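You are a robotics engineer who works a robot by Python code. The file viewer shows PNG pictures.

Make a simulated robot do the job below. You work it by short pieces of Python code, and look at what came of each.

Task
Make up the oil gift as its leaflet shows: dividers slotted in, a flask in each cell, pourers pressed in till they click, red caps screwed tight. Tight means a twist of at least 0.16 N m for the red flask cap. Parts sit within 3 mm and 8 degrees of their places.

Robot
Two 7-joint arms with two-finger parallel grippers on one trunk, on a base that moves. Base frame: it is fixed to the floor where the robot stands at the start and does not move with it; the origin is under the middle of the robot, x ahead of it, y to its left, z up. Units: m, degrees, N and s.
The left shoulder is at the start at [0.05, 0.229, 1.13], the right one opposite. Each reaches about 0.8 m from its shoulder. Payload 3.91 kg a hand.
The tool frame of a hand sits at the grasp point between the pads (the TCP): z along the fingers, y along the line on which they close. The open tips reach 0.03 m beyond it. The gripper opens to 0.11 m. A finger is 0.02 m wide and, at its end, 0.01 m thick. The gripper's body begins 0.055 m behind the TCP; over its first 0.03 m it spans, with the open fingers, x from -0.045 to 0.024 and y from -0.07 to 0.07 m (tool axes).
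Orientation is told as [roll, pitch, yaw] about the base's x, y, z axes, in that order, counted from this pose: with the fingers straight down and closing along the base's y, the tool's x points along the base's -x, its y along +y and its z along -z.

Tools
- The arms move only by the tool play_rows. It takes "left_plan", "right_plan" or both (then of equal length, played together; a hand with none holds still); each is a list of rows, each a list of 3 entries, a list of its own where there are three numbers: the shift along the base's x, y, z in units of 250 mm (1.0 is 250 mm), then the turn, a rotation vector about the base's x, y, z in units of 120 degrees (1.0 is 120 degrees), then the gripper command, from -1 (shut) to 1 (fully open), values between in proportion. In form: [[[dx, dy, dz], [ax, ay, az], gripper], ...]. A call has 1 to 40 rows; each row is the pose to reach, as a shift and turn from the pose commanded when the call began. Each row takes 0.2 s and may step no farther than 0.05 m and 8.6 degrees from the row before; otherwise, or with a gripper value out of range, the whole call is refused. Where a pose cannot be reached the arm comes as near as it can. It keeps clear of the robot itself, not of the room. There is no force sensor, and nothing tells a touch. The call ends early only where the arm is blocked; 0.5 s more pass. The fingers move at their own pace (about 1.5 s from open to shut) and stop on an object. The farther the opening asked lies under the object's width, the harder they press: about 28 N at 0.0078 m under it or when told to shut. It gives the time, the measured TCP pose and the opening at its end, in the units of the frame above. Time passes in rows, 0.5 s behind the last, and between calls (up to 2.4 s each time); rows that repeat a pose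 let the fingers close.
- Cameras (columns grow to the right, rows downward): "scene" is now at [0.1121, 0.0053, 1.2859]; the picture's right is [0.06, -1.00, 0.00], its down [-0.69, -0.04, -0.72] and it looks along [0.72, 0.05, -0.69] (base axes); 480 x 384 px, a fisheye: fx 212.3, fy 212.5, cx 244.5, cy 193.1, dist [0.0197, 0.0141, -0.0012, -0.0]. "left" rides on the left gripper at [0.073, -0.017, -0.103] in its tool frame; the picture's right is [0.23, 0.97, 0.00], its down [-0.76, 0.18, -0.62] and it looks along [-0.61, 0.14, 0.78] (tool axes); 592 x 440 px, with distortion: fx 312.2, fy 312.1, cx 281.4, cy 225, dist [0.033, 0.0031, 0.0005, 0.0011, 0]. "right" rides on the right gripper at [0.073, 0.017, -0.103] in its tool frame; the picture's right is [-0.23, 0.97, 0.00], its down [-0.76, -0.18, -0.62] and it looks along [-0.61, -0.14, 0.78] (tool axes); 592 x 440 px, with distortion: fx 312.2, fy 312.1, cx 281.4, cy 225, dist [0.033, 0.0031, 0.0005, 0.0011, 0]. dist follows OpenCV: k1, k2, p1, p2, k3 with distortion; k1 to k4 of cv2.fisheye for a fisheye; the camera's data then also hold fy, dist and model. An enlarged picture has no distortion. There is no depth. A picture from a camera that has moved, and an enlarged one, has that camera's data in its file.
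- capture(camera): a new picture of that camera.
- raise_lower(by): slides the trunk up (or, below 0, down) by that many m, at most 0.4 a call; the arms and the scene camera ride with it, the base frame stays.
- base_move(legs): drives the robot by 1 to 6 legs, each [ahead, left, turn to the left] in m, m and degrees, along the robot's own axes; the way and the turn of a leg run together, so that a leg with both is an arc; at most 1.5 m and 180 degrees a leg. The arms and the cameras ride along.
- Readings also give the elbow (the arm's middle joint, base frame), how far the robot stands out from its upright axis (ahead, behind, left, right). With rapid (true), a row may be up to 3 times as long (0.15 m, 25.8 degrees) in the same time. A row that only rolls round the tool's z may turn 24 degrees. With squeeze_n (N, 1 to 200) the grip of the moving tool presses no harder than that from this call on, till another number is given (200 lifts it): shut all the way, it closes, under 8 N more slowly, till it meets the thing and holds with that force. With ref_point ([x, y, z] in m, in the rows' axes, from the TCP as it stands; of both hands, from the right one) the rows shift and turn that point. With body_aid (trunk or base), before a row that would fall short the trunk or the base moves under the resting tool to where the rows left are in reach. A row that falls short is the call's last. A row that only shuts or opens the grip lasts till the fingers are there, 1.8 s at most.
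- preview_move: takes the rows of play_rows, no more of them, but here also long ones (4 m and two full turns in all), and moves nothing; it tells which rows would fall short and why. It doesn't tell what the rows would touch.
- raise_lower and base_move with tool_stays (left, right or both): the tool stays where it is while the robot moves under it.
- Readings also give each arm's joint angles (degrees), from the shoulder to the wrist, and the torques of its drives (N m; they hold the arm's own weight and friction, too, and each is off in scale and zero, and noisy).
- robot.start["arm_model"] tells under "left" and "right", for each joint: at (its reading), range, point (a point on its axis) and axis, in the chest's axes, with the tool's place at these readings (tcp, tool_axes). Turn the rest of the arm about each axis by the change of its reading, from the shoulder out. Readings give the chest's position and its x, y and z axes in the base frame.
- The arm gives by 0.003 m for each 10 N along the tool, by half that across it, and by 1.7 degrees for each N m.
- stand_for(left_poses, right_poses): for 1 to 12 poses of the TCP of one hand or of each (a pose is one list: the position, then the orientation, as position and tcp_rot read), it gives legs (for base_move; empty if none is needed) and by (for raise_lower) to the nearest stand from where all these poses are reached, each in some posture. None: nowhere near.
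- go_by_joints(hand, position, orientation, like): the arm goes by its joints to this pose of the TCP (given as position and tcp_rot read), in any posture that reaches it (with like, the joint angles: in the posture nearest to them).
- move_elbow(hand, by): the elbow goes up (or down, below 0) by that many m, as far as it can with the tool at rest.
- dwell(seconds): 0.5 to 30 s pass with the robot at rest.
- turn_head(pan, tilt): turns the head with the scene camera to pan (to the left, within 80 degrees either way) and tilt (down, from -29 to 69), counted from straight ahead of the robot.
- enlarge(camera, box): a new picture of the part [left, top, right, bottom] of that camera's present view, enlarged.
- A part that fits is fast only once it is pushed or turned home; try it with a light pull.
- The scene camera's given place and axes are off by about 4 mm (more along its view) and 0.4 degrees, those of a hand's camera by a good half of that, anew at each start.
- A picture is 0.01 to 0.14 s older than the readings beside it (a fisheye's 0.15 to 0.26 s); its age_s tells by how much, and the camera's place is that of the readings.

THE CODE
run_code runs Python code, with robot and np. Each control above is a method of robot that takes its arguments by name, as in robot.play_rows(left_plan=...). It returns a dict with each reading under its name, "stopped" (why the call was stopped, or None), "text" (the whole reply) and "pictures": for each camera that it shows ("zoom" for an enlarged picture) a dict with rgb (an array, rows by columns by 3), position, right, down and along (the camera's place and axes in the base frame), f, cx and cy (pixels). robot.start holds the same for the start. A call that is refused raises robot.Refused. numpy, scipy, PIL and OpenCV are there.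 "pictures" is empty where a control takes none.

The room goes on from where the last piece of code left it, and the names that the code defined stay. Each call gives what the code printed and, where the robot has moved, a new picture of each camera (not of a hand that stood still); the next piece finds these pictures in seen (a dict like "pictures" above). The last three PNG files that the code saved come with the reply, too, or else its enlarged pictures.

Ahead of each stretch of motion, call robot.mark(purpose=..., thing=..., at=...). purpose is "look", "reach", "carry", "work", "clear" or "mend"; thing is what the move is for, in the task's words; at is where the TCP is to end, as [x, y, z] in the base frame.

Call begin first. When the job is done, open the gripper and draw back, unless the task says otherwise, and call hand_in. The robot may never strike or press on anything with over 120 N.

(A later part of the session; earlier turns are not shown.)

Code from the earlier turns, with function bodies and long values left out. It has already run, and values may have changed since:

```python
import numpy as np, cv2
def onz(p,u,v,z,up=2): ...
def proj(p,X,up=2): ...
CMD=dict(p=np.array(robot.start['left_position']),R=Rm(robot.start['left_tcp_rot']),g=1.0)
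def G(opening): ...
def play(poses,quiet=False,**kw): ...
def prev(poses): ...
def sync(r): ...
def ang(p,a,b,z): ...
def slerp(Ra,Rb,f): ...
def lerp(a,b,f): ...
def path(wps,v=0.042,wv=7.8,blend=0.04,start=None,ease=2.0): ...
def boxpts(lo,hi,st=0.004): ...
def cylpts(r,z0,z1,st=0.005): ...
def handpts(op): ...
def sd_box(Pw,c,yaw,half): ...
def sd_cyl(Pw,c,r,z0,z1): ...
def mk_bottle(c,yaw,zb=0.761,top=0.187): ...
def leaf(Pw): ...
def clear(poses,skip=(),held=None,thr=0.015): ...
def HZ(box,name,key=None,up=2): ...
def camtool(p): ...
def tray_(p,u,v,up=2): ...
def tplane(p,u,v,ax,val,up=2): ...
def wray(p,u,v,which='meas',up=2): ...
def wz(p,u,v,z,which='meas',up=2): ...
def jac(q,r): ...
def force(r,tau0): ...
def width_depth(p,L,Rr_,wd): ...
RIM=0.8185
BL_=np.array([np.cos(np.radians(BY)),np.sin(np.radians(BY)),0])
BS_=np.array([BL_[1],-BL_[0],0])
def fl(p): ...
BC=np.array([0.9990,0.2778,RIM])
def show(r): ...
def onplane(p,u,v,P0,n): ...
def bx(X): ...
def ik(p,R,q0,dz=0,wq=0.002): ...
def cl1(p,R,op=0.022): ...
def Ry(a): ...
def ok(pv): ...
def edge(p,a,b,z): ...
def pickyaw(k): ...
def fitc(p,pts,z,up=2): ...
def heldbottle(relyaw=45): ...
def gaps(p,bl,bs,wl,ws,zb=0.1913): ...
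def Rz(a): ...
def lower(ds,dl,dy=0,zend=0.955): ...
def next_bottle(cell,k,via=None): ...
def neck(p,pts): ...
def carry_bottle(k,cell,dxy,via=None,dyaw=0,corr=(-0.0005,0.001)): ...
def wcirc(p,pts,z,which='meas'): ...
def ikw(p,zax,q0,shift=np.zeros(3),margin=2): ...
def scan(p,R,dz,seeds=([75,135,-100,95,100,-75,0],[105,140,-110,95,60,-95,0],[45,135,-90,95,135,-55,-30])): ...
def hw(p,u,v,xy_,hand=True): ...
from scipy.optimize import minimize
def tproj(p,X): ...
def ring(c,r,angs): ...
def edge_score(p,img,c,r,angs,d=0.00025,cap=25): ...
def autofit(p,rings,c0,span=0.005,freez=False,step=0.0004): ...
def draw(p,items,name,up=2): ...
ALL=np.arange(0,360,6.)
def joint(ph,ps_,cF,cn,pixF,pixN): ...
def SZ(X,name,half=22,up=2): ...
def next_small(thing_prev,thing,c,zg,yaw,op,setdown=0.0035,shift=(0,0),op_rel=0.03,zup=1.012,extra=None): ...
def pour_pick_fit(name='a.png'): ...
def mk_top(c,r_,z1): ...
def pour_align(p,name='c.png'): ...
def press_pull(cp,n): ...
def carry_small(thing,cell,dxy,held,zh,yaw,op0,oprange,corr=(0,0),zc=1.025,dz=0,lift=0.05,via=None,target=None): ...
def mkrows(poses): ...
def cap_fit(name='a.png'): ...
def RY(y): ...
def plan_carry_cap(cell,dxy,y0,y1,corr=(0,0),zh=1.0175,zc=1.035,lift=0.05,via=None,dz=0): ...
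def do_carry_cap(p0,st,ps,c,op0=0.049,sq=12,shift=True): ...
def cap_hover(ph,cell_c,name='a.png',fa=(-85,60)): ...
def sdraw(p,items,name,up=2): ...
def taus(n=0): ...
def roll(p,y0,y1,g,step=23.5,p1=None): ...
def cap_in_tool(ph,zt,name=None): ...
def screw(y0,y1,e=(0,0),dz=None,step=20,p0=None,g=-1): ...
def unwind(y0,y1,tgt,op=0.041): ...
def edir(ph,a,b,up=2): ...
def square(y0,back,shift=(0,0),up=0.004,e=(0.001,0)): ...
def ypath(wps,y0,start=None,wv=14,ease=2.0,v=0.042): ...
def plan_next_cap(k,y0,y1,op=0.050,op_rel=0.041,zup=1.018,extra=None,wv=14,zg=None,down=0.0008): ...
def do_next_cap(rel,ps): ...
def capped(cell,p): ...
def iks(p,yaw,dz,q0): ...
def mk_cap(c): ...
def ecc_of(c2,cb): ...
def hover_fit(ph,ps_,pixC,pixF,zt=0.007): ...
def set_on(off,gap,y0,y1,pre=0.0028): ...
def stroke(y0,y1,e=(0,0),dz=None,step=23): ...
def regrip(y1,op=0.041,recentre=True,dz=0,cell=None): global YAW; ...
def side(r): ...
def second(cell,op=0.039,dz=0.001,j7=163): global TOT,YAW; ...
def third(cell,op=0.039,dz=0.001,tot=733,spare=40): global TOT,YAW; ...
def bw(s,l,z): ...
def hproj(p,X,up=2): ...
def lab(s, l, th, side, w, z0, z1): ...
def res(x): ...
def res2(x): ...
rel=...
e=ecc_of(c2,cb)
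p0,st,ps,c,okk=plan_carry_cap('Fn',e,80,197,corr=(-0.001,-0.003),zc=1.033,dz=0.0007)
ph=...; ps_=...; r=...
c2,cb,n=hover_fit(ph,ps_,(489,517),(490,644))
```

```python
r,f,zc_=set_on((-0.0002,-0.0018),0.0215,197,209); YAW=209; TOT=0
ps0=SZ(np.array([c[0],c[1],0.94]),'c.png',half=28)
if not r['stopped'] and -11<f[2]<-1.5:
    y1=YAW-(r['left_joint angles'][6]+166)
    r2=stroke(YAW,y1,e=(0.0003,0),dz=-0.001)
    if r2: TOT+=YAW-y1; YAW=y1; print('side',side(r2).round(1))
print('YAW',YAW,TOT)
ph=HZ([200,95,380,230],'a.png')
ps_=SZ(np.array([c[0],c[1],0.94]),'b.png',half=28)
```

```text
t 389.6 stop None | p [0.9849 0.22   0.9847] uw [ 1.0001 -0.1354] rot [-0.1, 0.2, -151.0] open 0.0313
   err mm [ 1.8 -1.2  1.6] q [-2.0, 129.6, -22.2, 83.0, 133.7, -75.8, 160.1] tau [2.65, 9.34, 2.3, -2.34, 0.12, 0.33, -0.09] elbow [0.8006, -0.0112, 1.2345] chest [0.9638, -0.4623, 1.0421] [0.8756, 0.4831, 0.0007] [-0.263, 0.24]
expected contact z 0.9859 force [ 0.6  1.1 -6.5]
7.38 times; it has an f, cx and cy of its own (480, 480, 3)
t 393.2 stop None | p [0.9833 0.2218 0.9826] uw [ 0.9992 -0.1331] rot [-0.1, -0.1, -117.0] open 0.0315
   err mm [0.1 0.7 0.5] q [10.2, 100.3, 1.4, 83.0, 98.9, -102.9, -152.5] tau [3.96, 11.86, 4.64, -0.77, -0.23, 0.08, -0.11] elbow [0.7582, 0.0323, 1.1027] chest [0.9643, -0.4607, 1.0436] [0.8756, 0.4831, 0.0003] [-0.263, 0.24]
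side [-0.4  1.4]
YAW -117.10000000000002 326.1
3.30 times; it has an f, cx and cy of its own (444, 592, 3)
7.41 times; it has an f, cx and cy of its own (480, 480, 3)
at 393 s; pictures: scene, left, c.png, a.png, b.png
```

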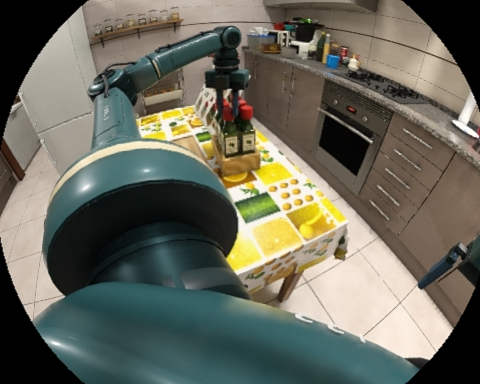

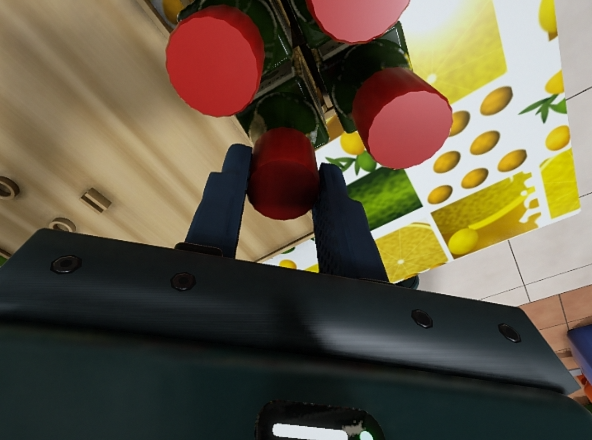

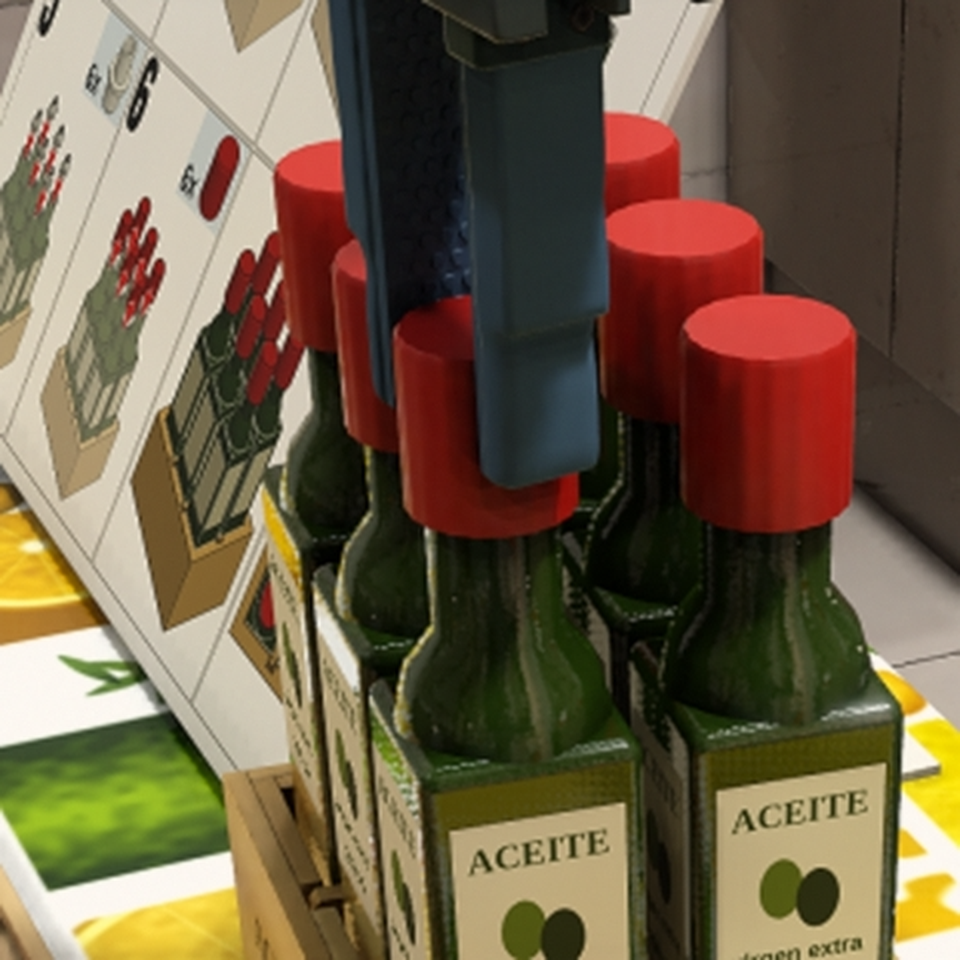

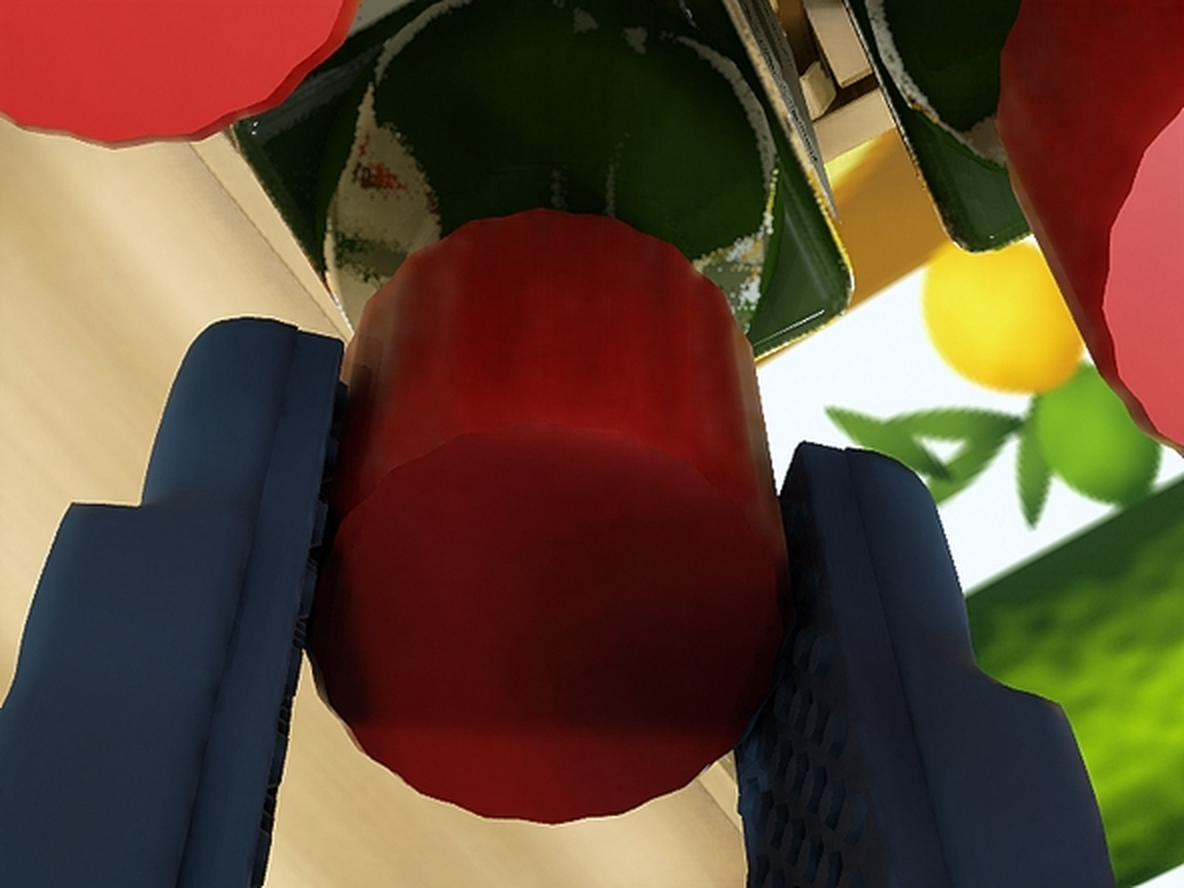

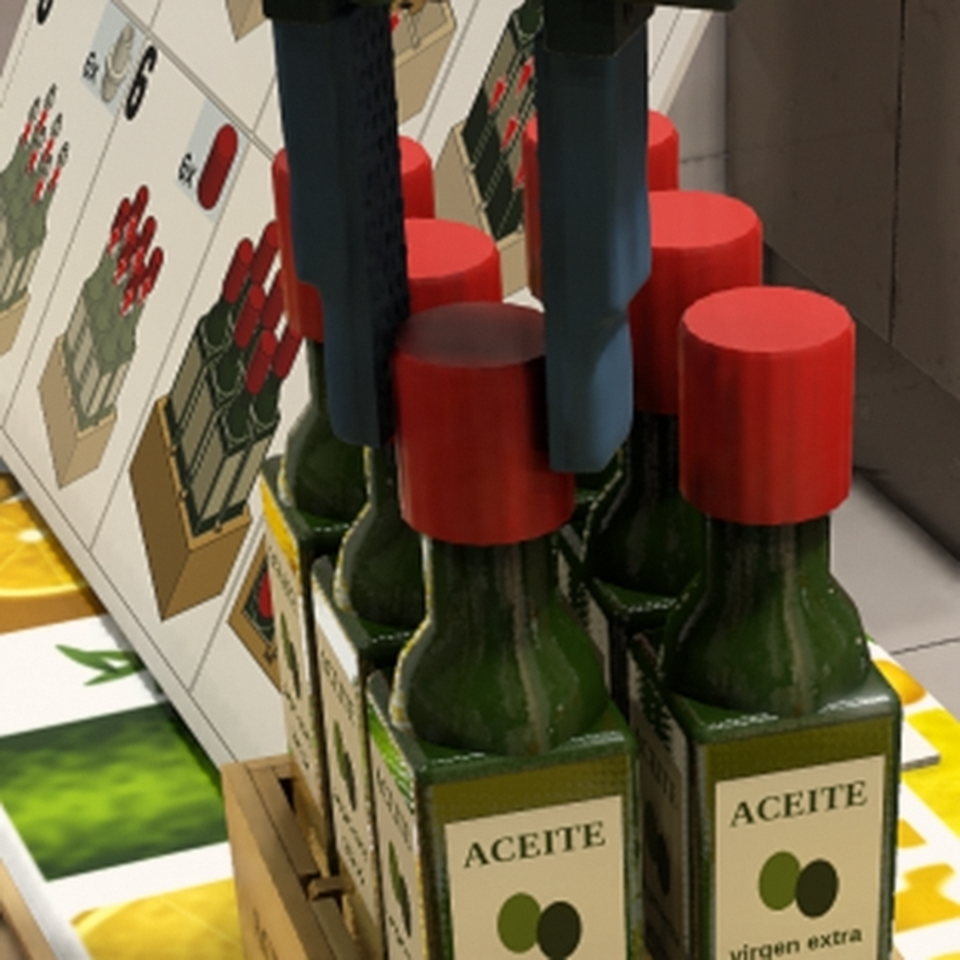

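```python
r2=second('Fn',dz=0.0,j7=171)
ph=HZ([200,95,380,230],'a.png')
ps_=SZ(np.array([c[0],c[1],0.94]),'b.png',half=28)
```

```text
rows 17 clearance ok
t 397.7 stop None | p [0.9828 0.2209 0.9821] uw [ 0.9984 -0.1338] rot [0.0, 0.0, -153.7] open 0.0323
   err mm [-0.4 -0.2 -0. ] q [-1.3, 128.2, -21.5, 83.1, 132.0, -76.6, 158.3] tau [5.33, 12.31, 3.69, -3.44, 0.01, -0.01, -0.04] elbow [0.7973, -0.0078, 1.2274] chest [0.964, -0.461, 1.0436] [0.8756, 0.483, 0.0] [-0.263, 0.24]
3.30 times; it has an f, cx and cy of its own (444, 592, 3)
top [ 0.0042 -0.0013  0.005 ] 19.3 free [ 0.0031 -0.0009  0.0067] 20.6 bottom [ 0.0029 -0.0006  0.0382] 23.8
ecc [0. 0.]
t 401.3 stop None | p [0.9837 0.2205 0.9783] uw [ 0.9991 -0.1345] rot [0.1, 0.2, -118.0] open 0.0319
   err mm [ 0.5 -0.6 -1.1] q [12.6, 99.6, -0.5, 83.6, 98.2, -102.9, -153.5] tau [3.87, 12.72, 4.58, -0.61, -0.27, -0.07, -0.06] elbow [0.7569, 0.0334, 1.1003] chest [0.964, -0.4613, 1.0437] [0.8756, 0.483, 0.0001] [-0.263, 0.24]
side [-1.2  1.2] YAW -117.90000000000003 TOT 650.4000000000001
3.30 times; it has an f, cx and cy of its own (444, 592, 3)
7.38 times; it has an f, cx and cy of its own (480, 480, 3)
at 401 s; pictures: scene, left, c.png, a.png, b.png
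```

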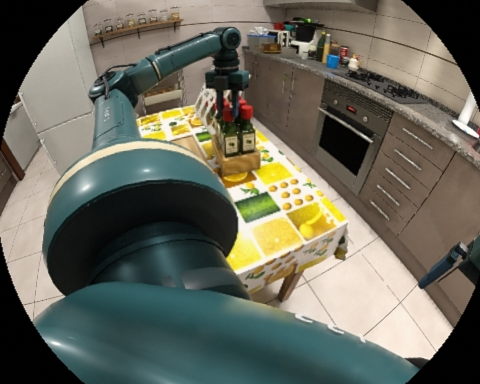

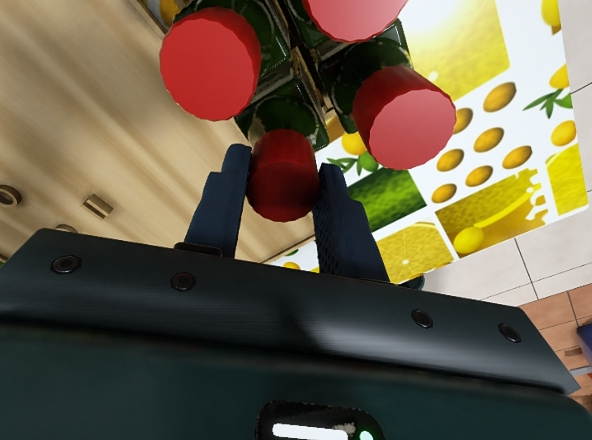

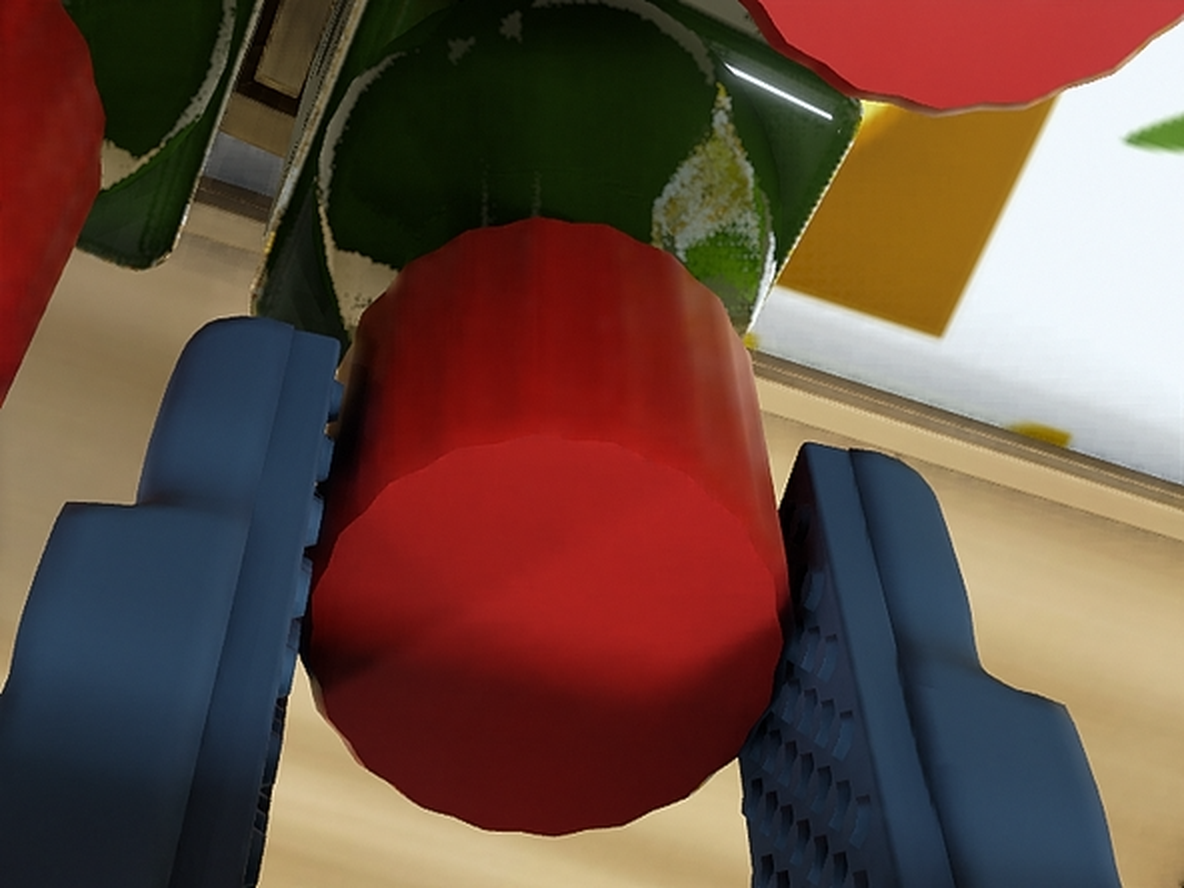

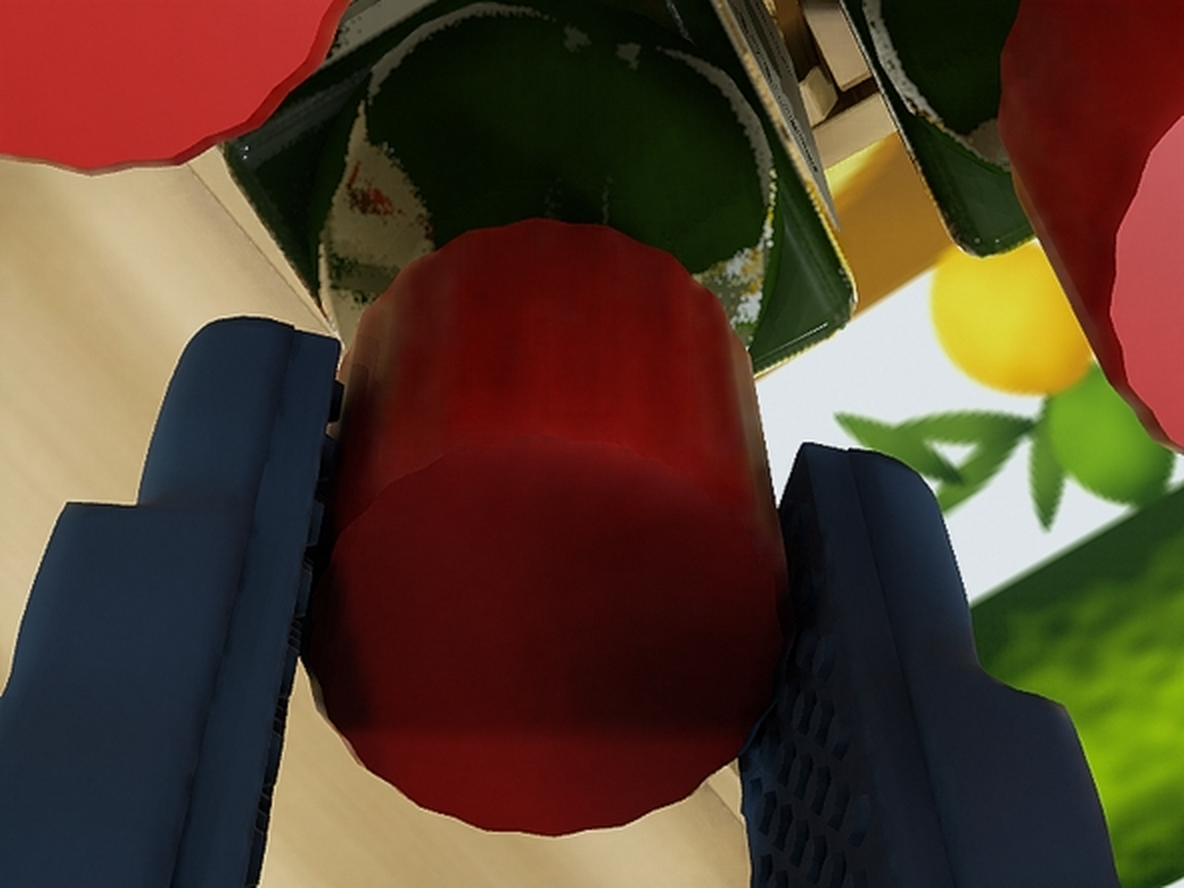

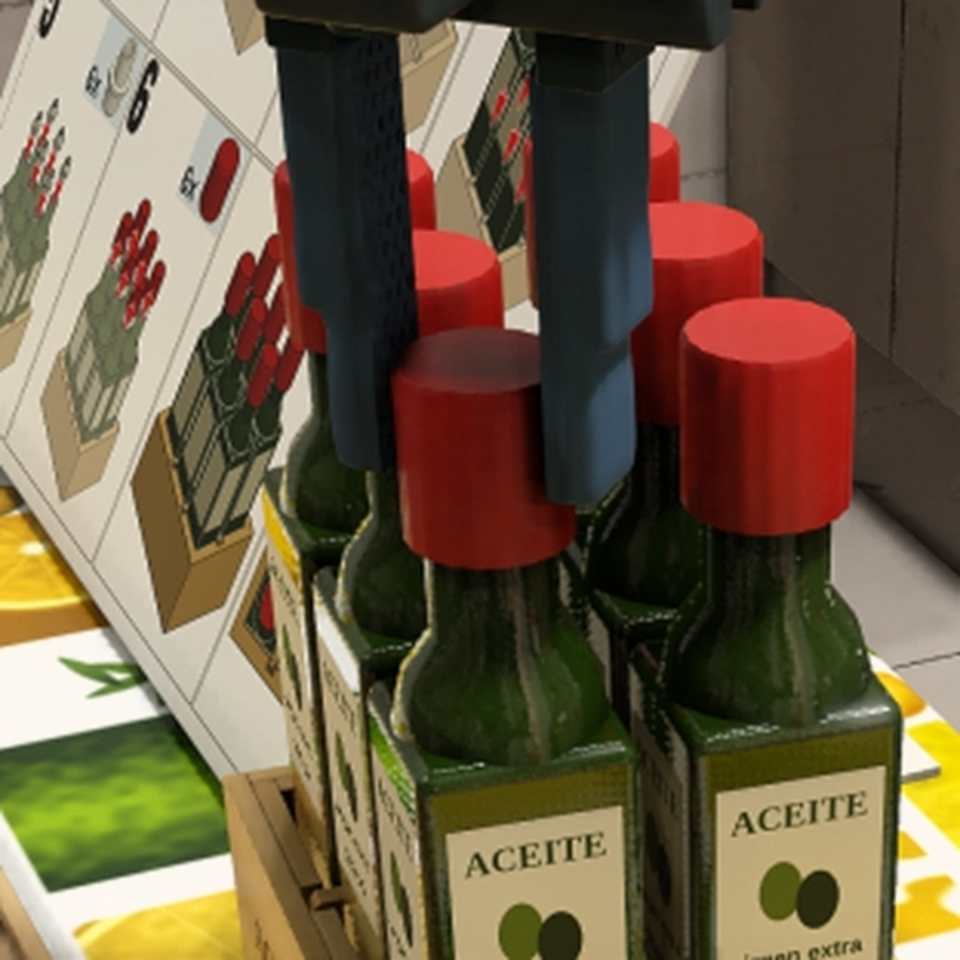

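```python
r2,e=third('Fn',dz=0.001,tot=731)
ph=HZ([200,95,380,230],'a.png')
pw=HZ([130,0,430,225],'b.png')
sF=SZ(np.r_[BC[:2]-0.075*BL_[:2],0.85],'c.png',half=26)
```

```text
rows 8 clearance ok
t 404.3 stop None | p [0.9841 0.2222 0.9796] uw [ 1.0001 -0.133 ] rot [-0.1, 0.1, -9.9] open 0.0319
   err mm [ 0.9  1.1 -0.8] q [9.9, 105.5, -4.1, 83.0, 104.4, -97.9, -46.7] tau [4.93, 12.89, 5.31, -0.88, 0.0, -0.01, -0.09] elbow [0.7609, 0.028, 1.1241] chest [0.9632, -0.4611, 1.0403] [0.8756, 0.483, 0.0] [-0.263, 0.24]
3.30 times; it has an f, cx and cy of its own (444, 592, 3)
top [ 0.0041 -0.001   0.005 ] 14.7 free [ 0.0015 -0.0009  0.008 ] 20.5 bottom [ 0.0013 -0.0007  0.0395] 23.3
ecc [-0.0016 -0.    ]
t 406.1 stop None | p [0.986  0.2234 0.9792] uw [ 1.0023 -0.1326] rot [0.0, 0.1, -90.1] open 0.0319
   err mm [ 1.2  1.  -0.5] q [9.0, 101.1, 1.1, 82.8, 99.8, -101.3, -125.9] tau [4.17, 13.57, 5.11, -0.58, -0.1, -0.13, -0.41] elbow [0.7605, 0.0385, 1.1084] chest [0.9651, -0.4609, 1.0442] [0.8756, 0.483, 0.0] [-0.263, 0.24]
side s,l -0.8 0.5 YAW -90.40000000000003 TOT 731.0 tau7 -0.41
3.30 times; it has an f, cx and cy of its own (444, 592, 3)
1.99 times; it has an f, cx and cy of its own (444, 592, 3)
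8.43 times; it has an f, cx and cy of its own (480, 480, 3)
at 406 s; pictures: scene, left, a.png, b.png, c.png
```

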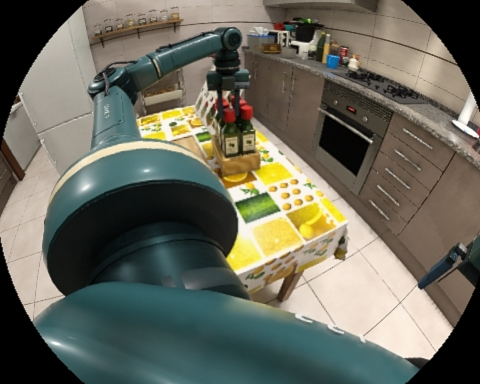

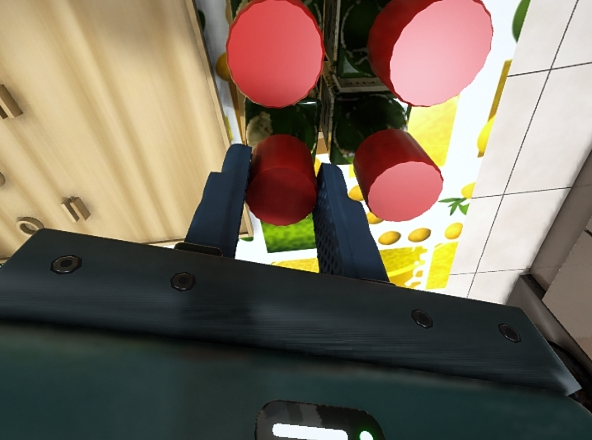

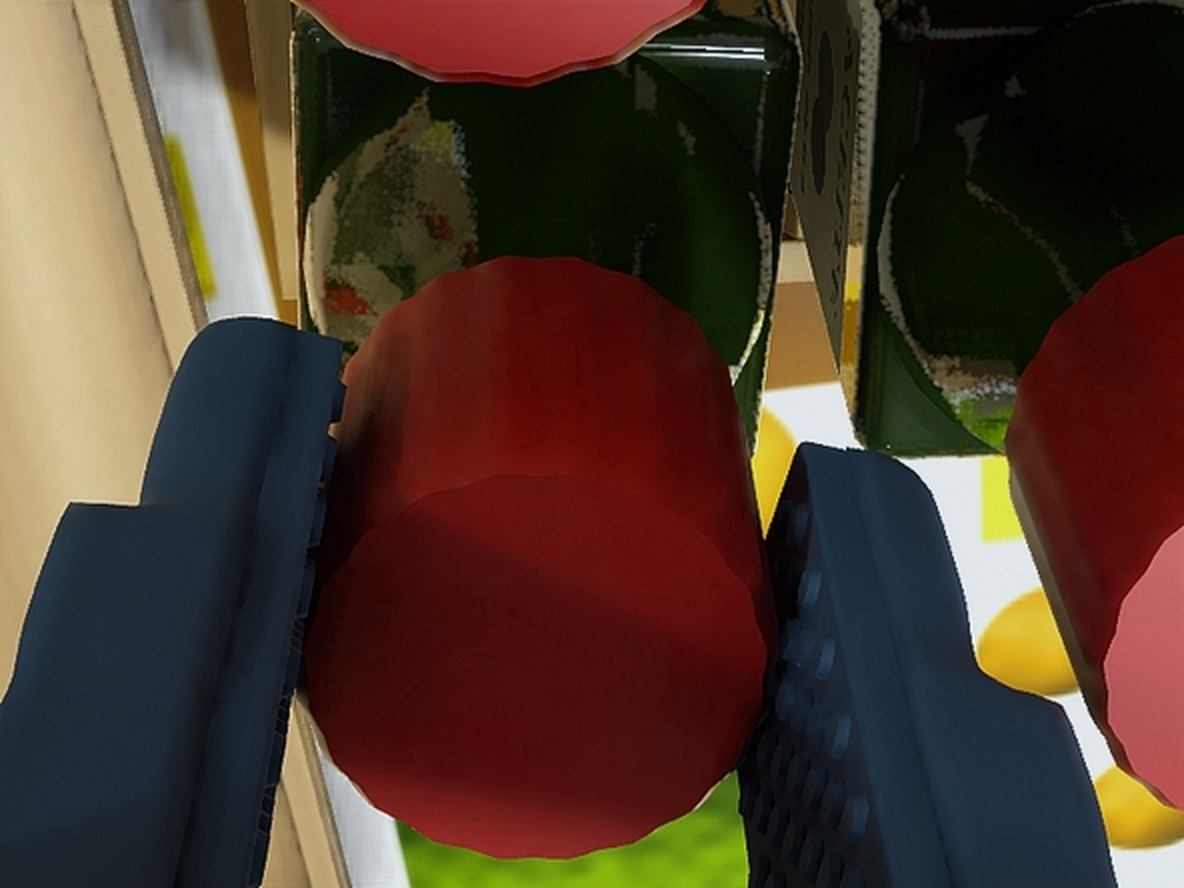

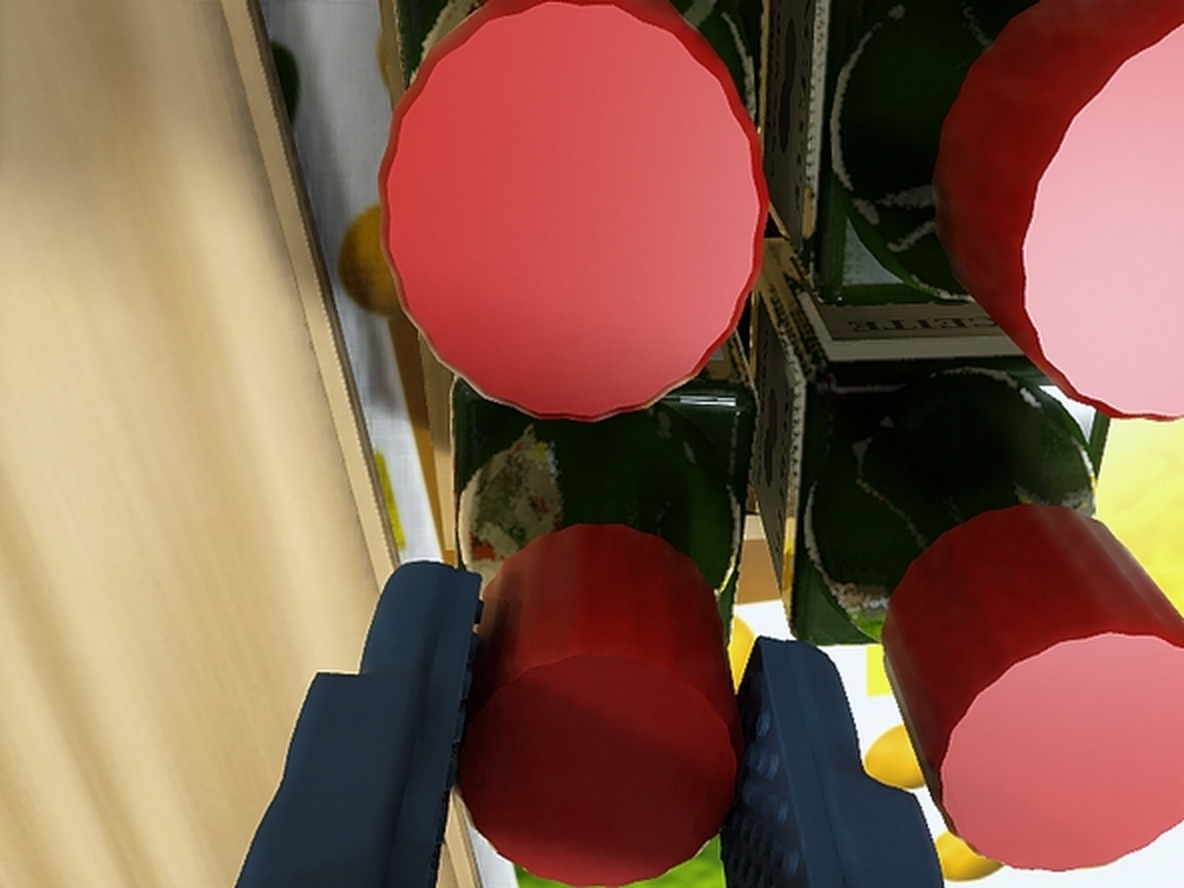

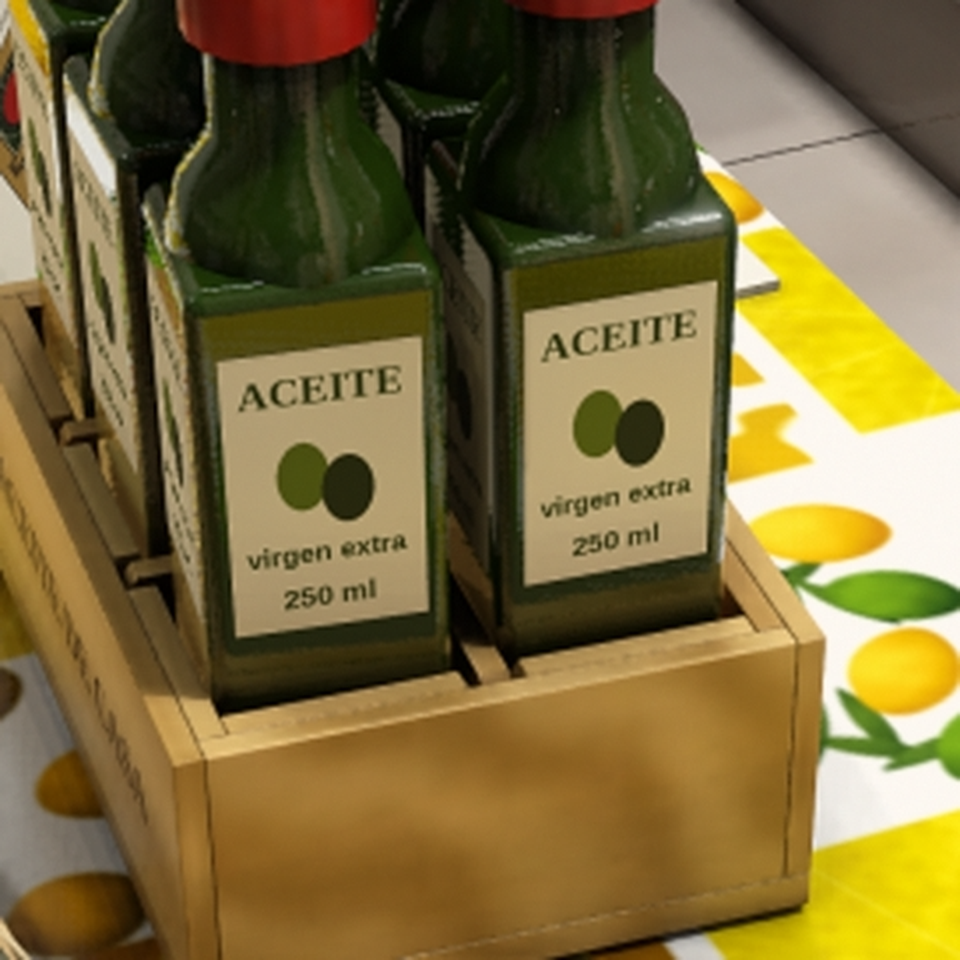

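```python
c2,cb=cap_in_tool(ph,0.008); e=ecc_of(c2,cb)
tw=[edir(ph,(294,45),(303,315)),edir(ph,(800,65),(753,440)),edir(ph,(645,45),(765,50))]
print(tw,'box',edir(ph,(246,0),(281,300)),'ecc',e,'axis',bx(CMD['p']+CMD['R']@np.r_[e,0]))
back=-np.median(tw)+0.6; print(back)
if 3<back<8.5:
    robot.mark(purpose='work',thing='red cap',at=fl(CMD['p']))
    r=play(square(YAW,back,shift=(0.0006,0.0),e=(e[0],0))); YAW+=back
    print('side',side(r).round(1))
    pw=HZ([130,0,430,225],'a.png')
    sF=SZ(np.r_[BC[:2]-0.075*BL_[:2],0.85],'b.png',half=26)
```

```text
top [-0.0001 -0.0008  0.008 ] 18.4 free [-0.     -0.0009  0.0079] 18.4 bottom [-0.0004 -0.0006  0.0394] 22.1
[-4.6, -5.1, -4.7] box -0.5 ecc [-0.0032  0.0001] axis [-0.0293 -0.0527  0.9797]
5.3
t 407.3 stop None | p [0.9841 0.2226 0.9801] uw [ 1.0002 -0.1326] rot [0.1, 0.2, -85.2] open 0.0314
   err mm [-1.   0.   0.4] q [11.1, 100.6, -0.3, 83.2, 99.2, -101.7, -120.9] tau [4.51, 12.79, 5.07, -0.14, 0.07, -0.19, -0.03] elbow [0.7589, 0.0349, 1.1032] chest [0.9651, -0.4609, 1.0443] [0.8756, 0.483, 0.0] [-0.263, 0.24]
side [-0.6 -0.7]
1.99 times; it has an f, cx and cy of its own (444, 592, 3)
8.43 times; it has an f, cx and cy of its own (480, 480, 3)
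at 407 s; pictures: scene, left, a.png, b.png
```

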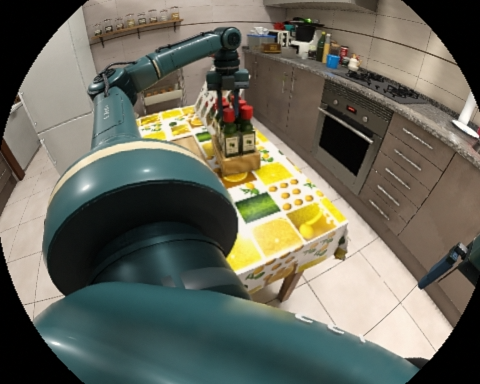

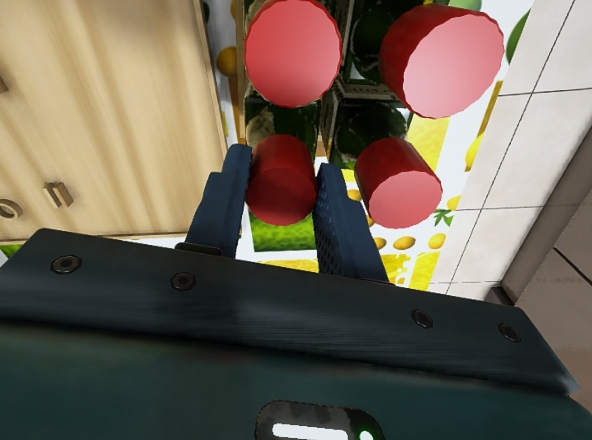

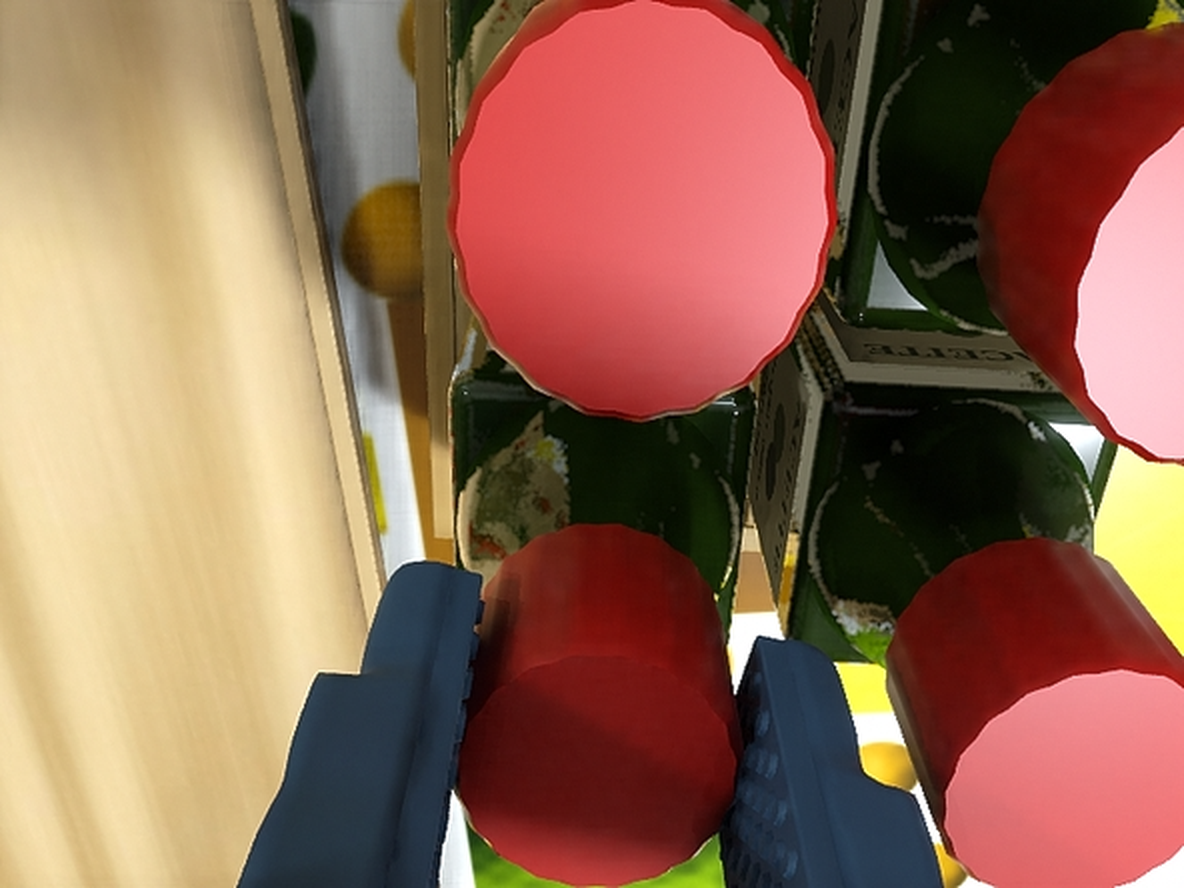

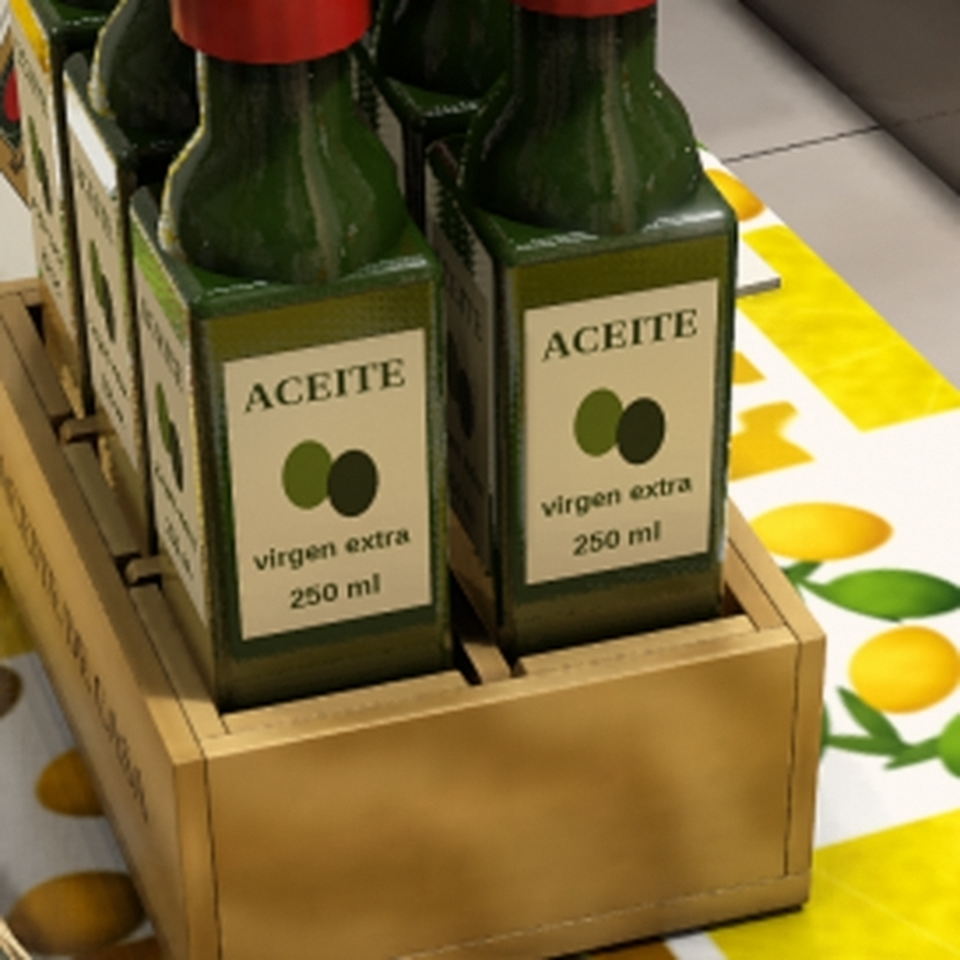

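```python
capped('Fn',CMD['p']+CMD['R']@np.r_[e,0])
p0=CMD['p']-np.array([0,0,0.0008]); R_=CMD['R']; s1=(p0,R_,G(0.039))
rel=[s1]+path([(np.array([p0[0],p0[1],1.02]),R_,G(0.039),0.025,0.0),(np.array([p0[0],p0[1],1.085])-0.01*BL_,R_,G(0.07))],start=s1,ease=1.2)
clear(rel,skip=('topFn','inFn'),thr=0.006)
if ok(prev(rel)):
    robot.mark(purpose='clear',thing='red cap',at=fl(rel[-1][0])); r=play(rel)
    pt=HZ([140,0,440,225],'a.png',key='final_top')
    ps_=SZ(np.array([BC[0],BC[1],0.88]),'b.png',half=42)
```

```text
rows 6 clearance {('fing', 'topBn'): (0.0052, 1)}
every row is in reach
t 409.1 stop None | p [0.9873 0.2139 1.0838] uw [ 1.0002 -0.1419] rot [0.2, 0.2, -85.2] open 0.0702
   err mm [-0.4  1.  -1.2] q [0.5, 117.1, 8.5, 73.0, 114.1, -105.2, -125.8] tau [4.32, 12.8, 4.63, -1.92, 0.04, -0.11, -0.1] elbow [0.7805, 0.0164, 1.1838] chest [0.9642, -0.4613, 1.0425] [0.8756, 0.483, 0.0] [-0.263, 0.24]
1.99 times; it has an f, cx and cy of its own (444, 592, 3)
5.00 times; it has an f, cx and cy of its own (480, 480, 3)
at 409 s; pictures: scene, left, a.png, b.png
```

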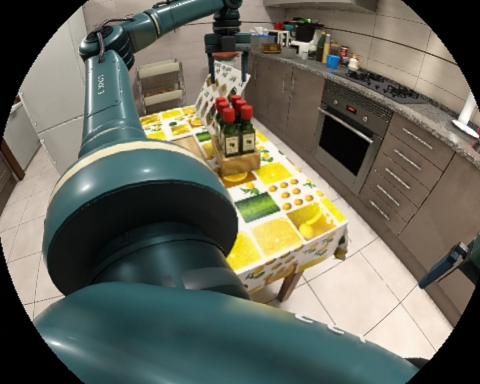

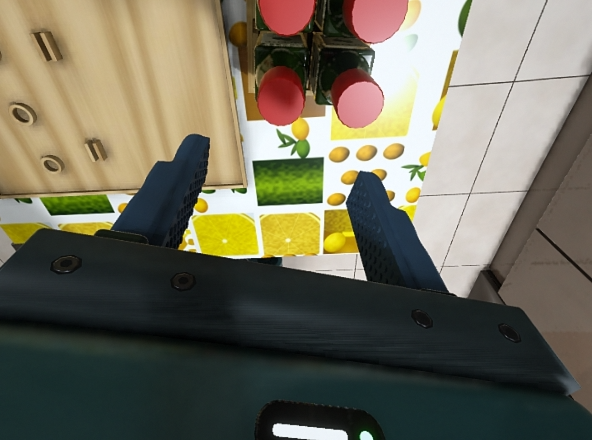

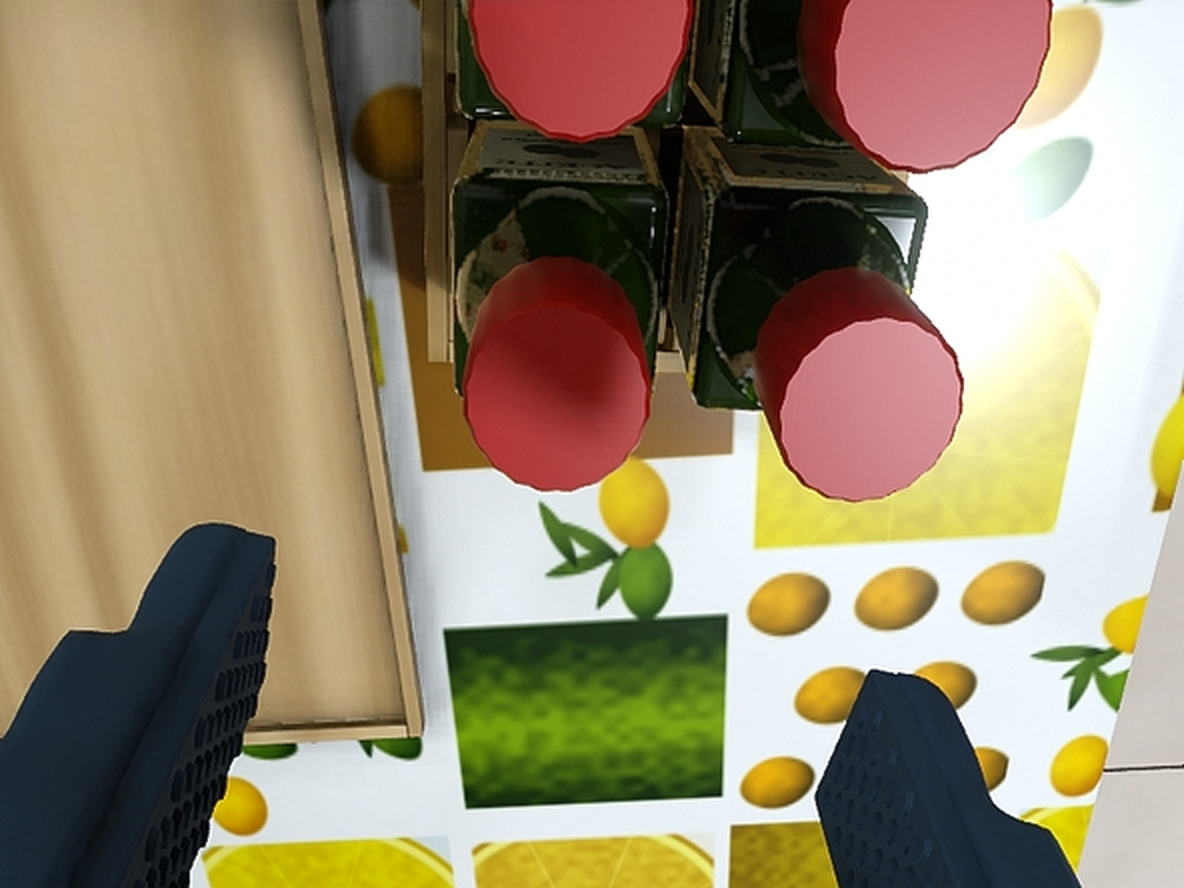

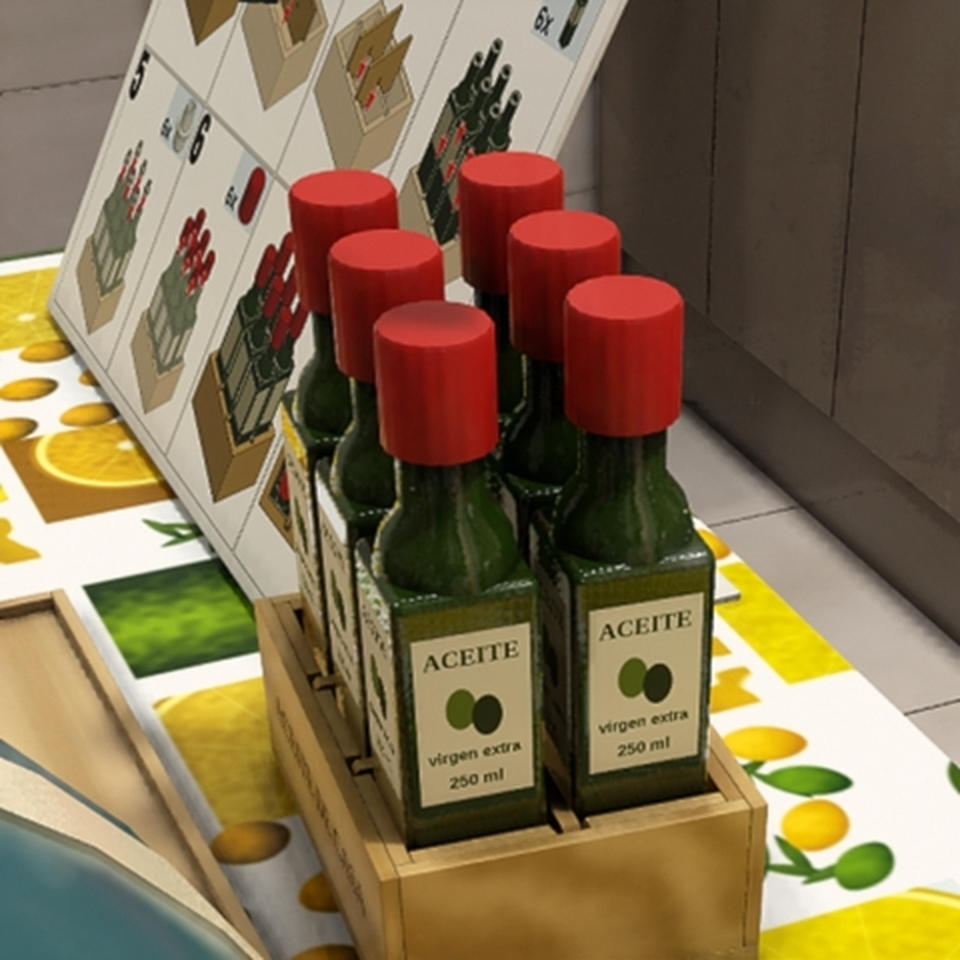

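```python
sc=SZ(np.array([BC[0],BC[1],0.96]),'b.png',half=22)
from scipy.ndimage import gaussian_filter, map_coordinates
img=[gaussian_filter(sc['rgb'][:,:,i].astype(float),0.8) for i in range(3)]
def sring(cen,r,an): return np.array([proj(sc,cen+r*np.array([np.cos(a),np.sin(a),0]),up=1) for a in np.radians(an)])
def sscore(cen,an=np.arange(0,360,10.)):
    A=sring(cen,0.0144,an);B=sring(cen,0.0158,an)
    g=np.sqrt(sum((map_coordinates(ch,[A[:,1],A[:,0]],order=1,mode='nearest')-map_coordinates(ch,[B[:,1],B[:,0]],order=1,mode='nearest'))**2 for ch in img))
    return np.mean(25*np.tanh(g/25))
g0=dict(Ff=(342,187),Fm=(386,247),Fn=(434,323),Bf=(511,169),Bm=(564,229),Bn=(624,296))
TOPS={}
for k,px in g0.items():
    X=onz(ps_,px[0],px[1],0.972)
    s=minimize(lambda v:-sscore(X+v[0]*1e-3*BS_+v[1]*1e-3*BL_),[0,0],method='Nelder-Mead',options=dict(initial_simplex=[[0,0],[0.5,0],[0,1]]))
    TOPS[k]=X+s.x[0]*1e-3*BS_+s.x[1]*1e-3*BL_; print(k,bx(TOPS[k]),round(-s.fun,1))
sdraw(sc,[(X,0.015,(0,255,0),np.zeros(2)) for X in TOPS.values()],'b.png')
# hand camera: cap tops on the same plane
P_,R_=pt['meas']; HT={}
for k in ('Fn','Bn','Fm','Bm'):
    g=R_.T@(bw(-0.027 if k[0]=='F' else 0.027,-0.051 if k[1]=='n' else 0.003,0.972)-P_)
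    cc,s=autofit(pt,[(0,0.0151,ALL)],g,span=0.005); HT[k]=P_+R_@cc; print('hand',k,bx(HT[k]),s)
print('box near outer corner',bx(wz(pt,429,361,RIM)))
```

```text
8.43 times; it has an f, cx and cy of its own (480, 480, 3)
Ff [-0.0322  0.0489  0.972 ] 23.8
Fm [-0.0324 -0.004   0.972 ] 23.9
Fn [-0.0339 -0.0598  0.972 ] 23.5
Bf [0.0208 0.0483 0.972 ] 24.0
Bm [ 0.0207 -0.0058  0.972 ] 23.9
Bn [ 0.0207 -0.0591  0.972 ] 24.2
hand Fn [-0.0294 -0.0507  0.972 ] 17.5
hand Bn [ 0.0241 -0.0504  0.972 ] 23.9
hand Fm [-0.0284  0.0036  0.972 ] 14.6
hand Bm [0.0242 0.0011 0.972 ] 16.1
box near outer corner [-0.0639 -0.0882  0.8185]
at 409 s; pictures: b.png
```

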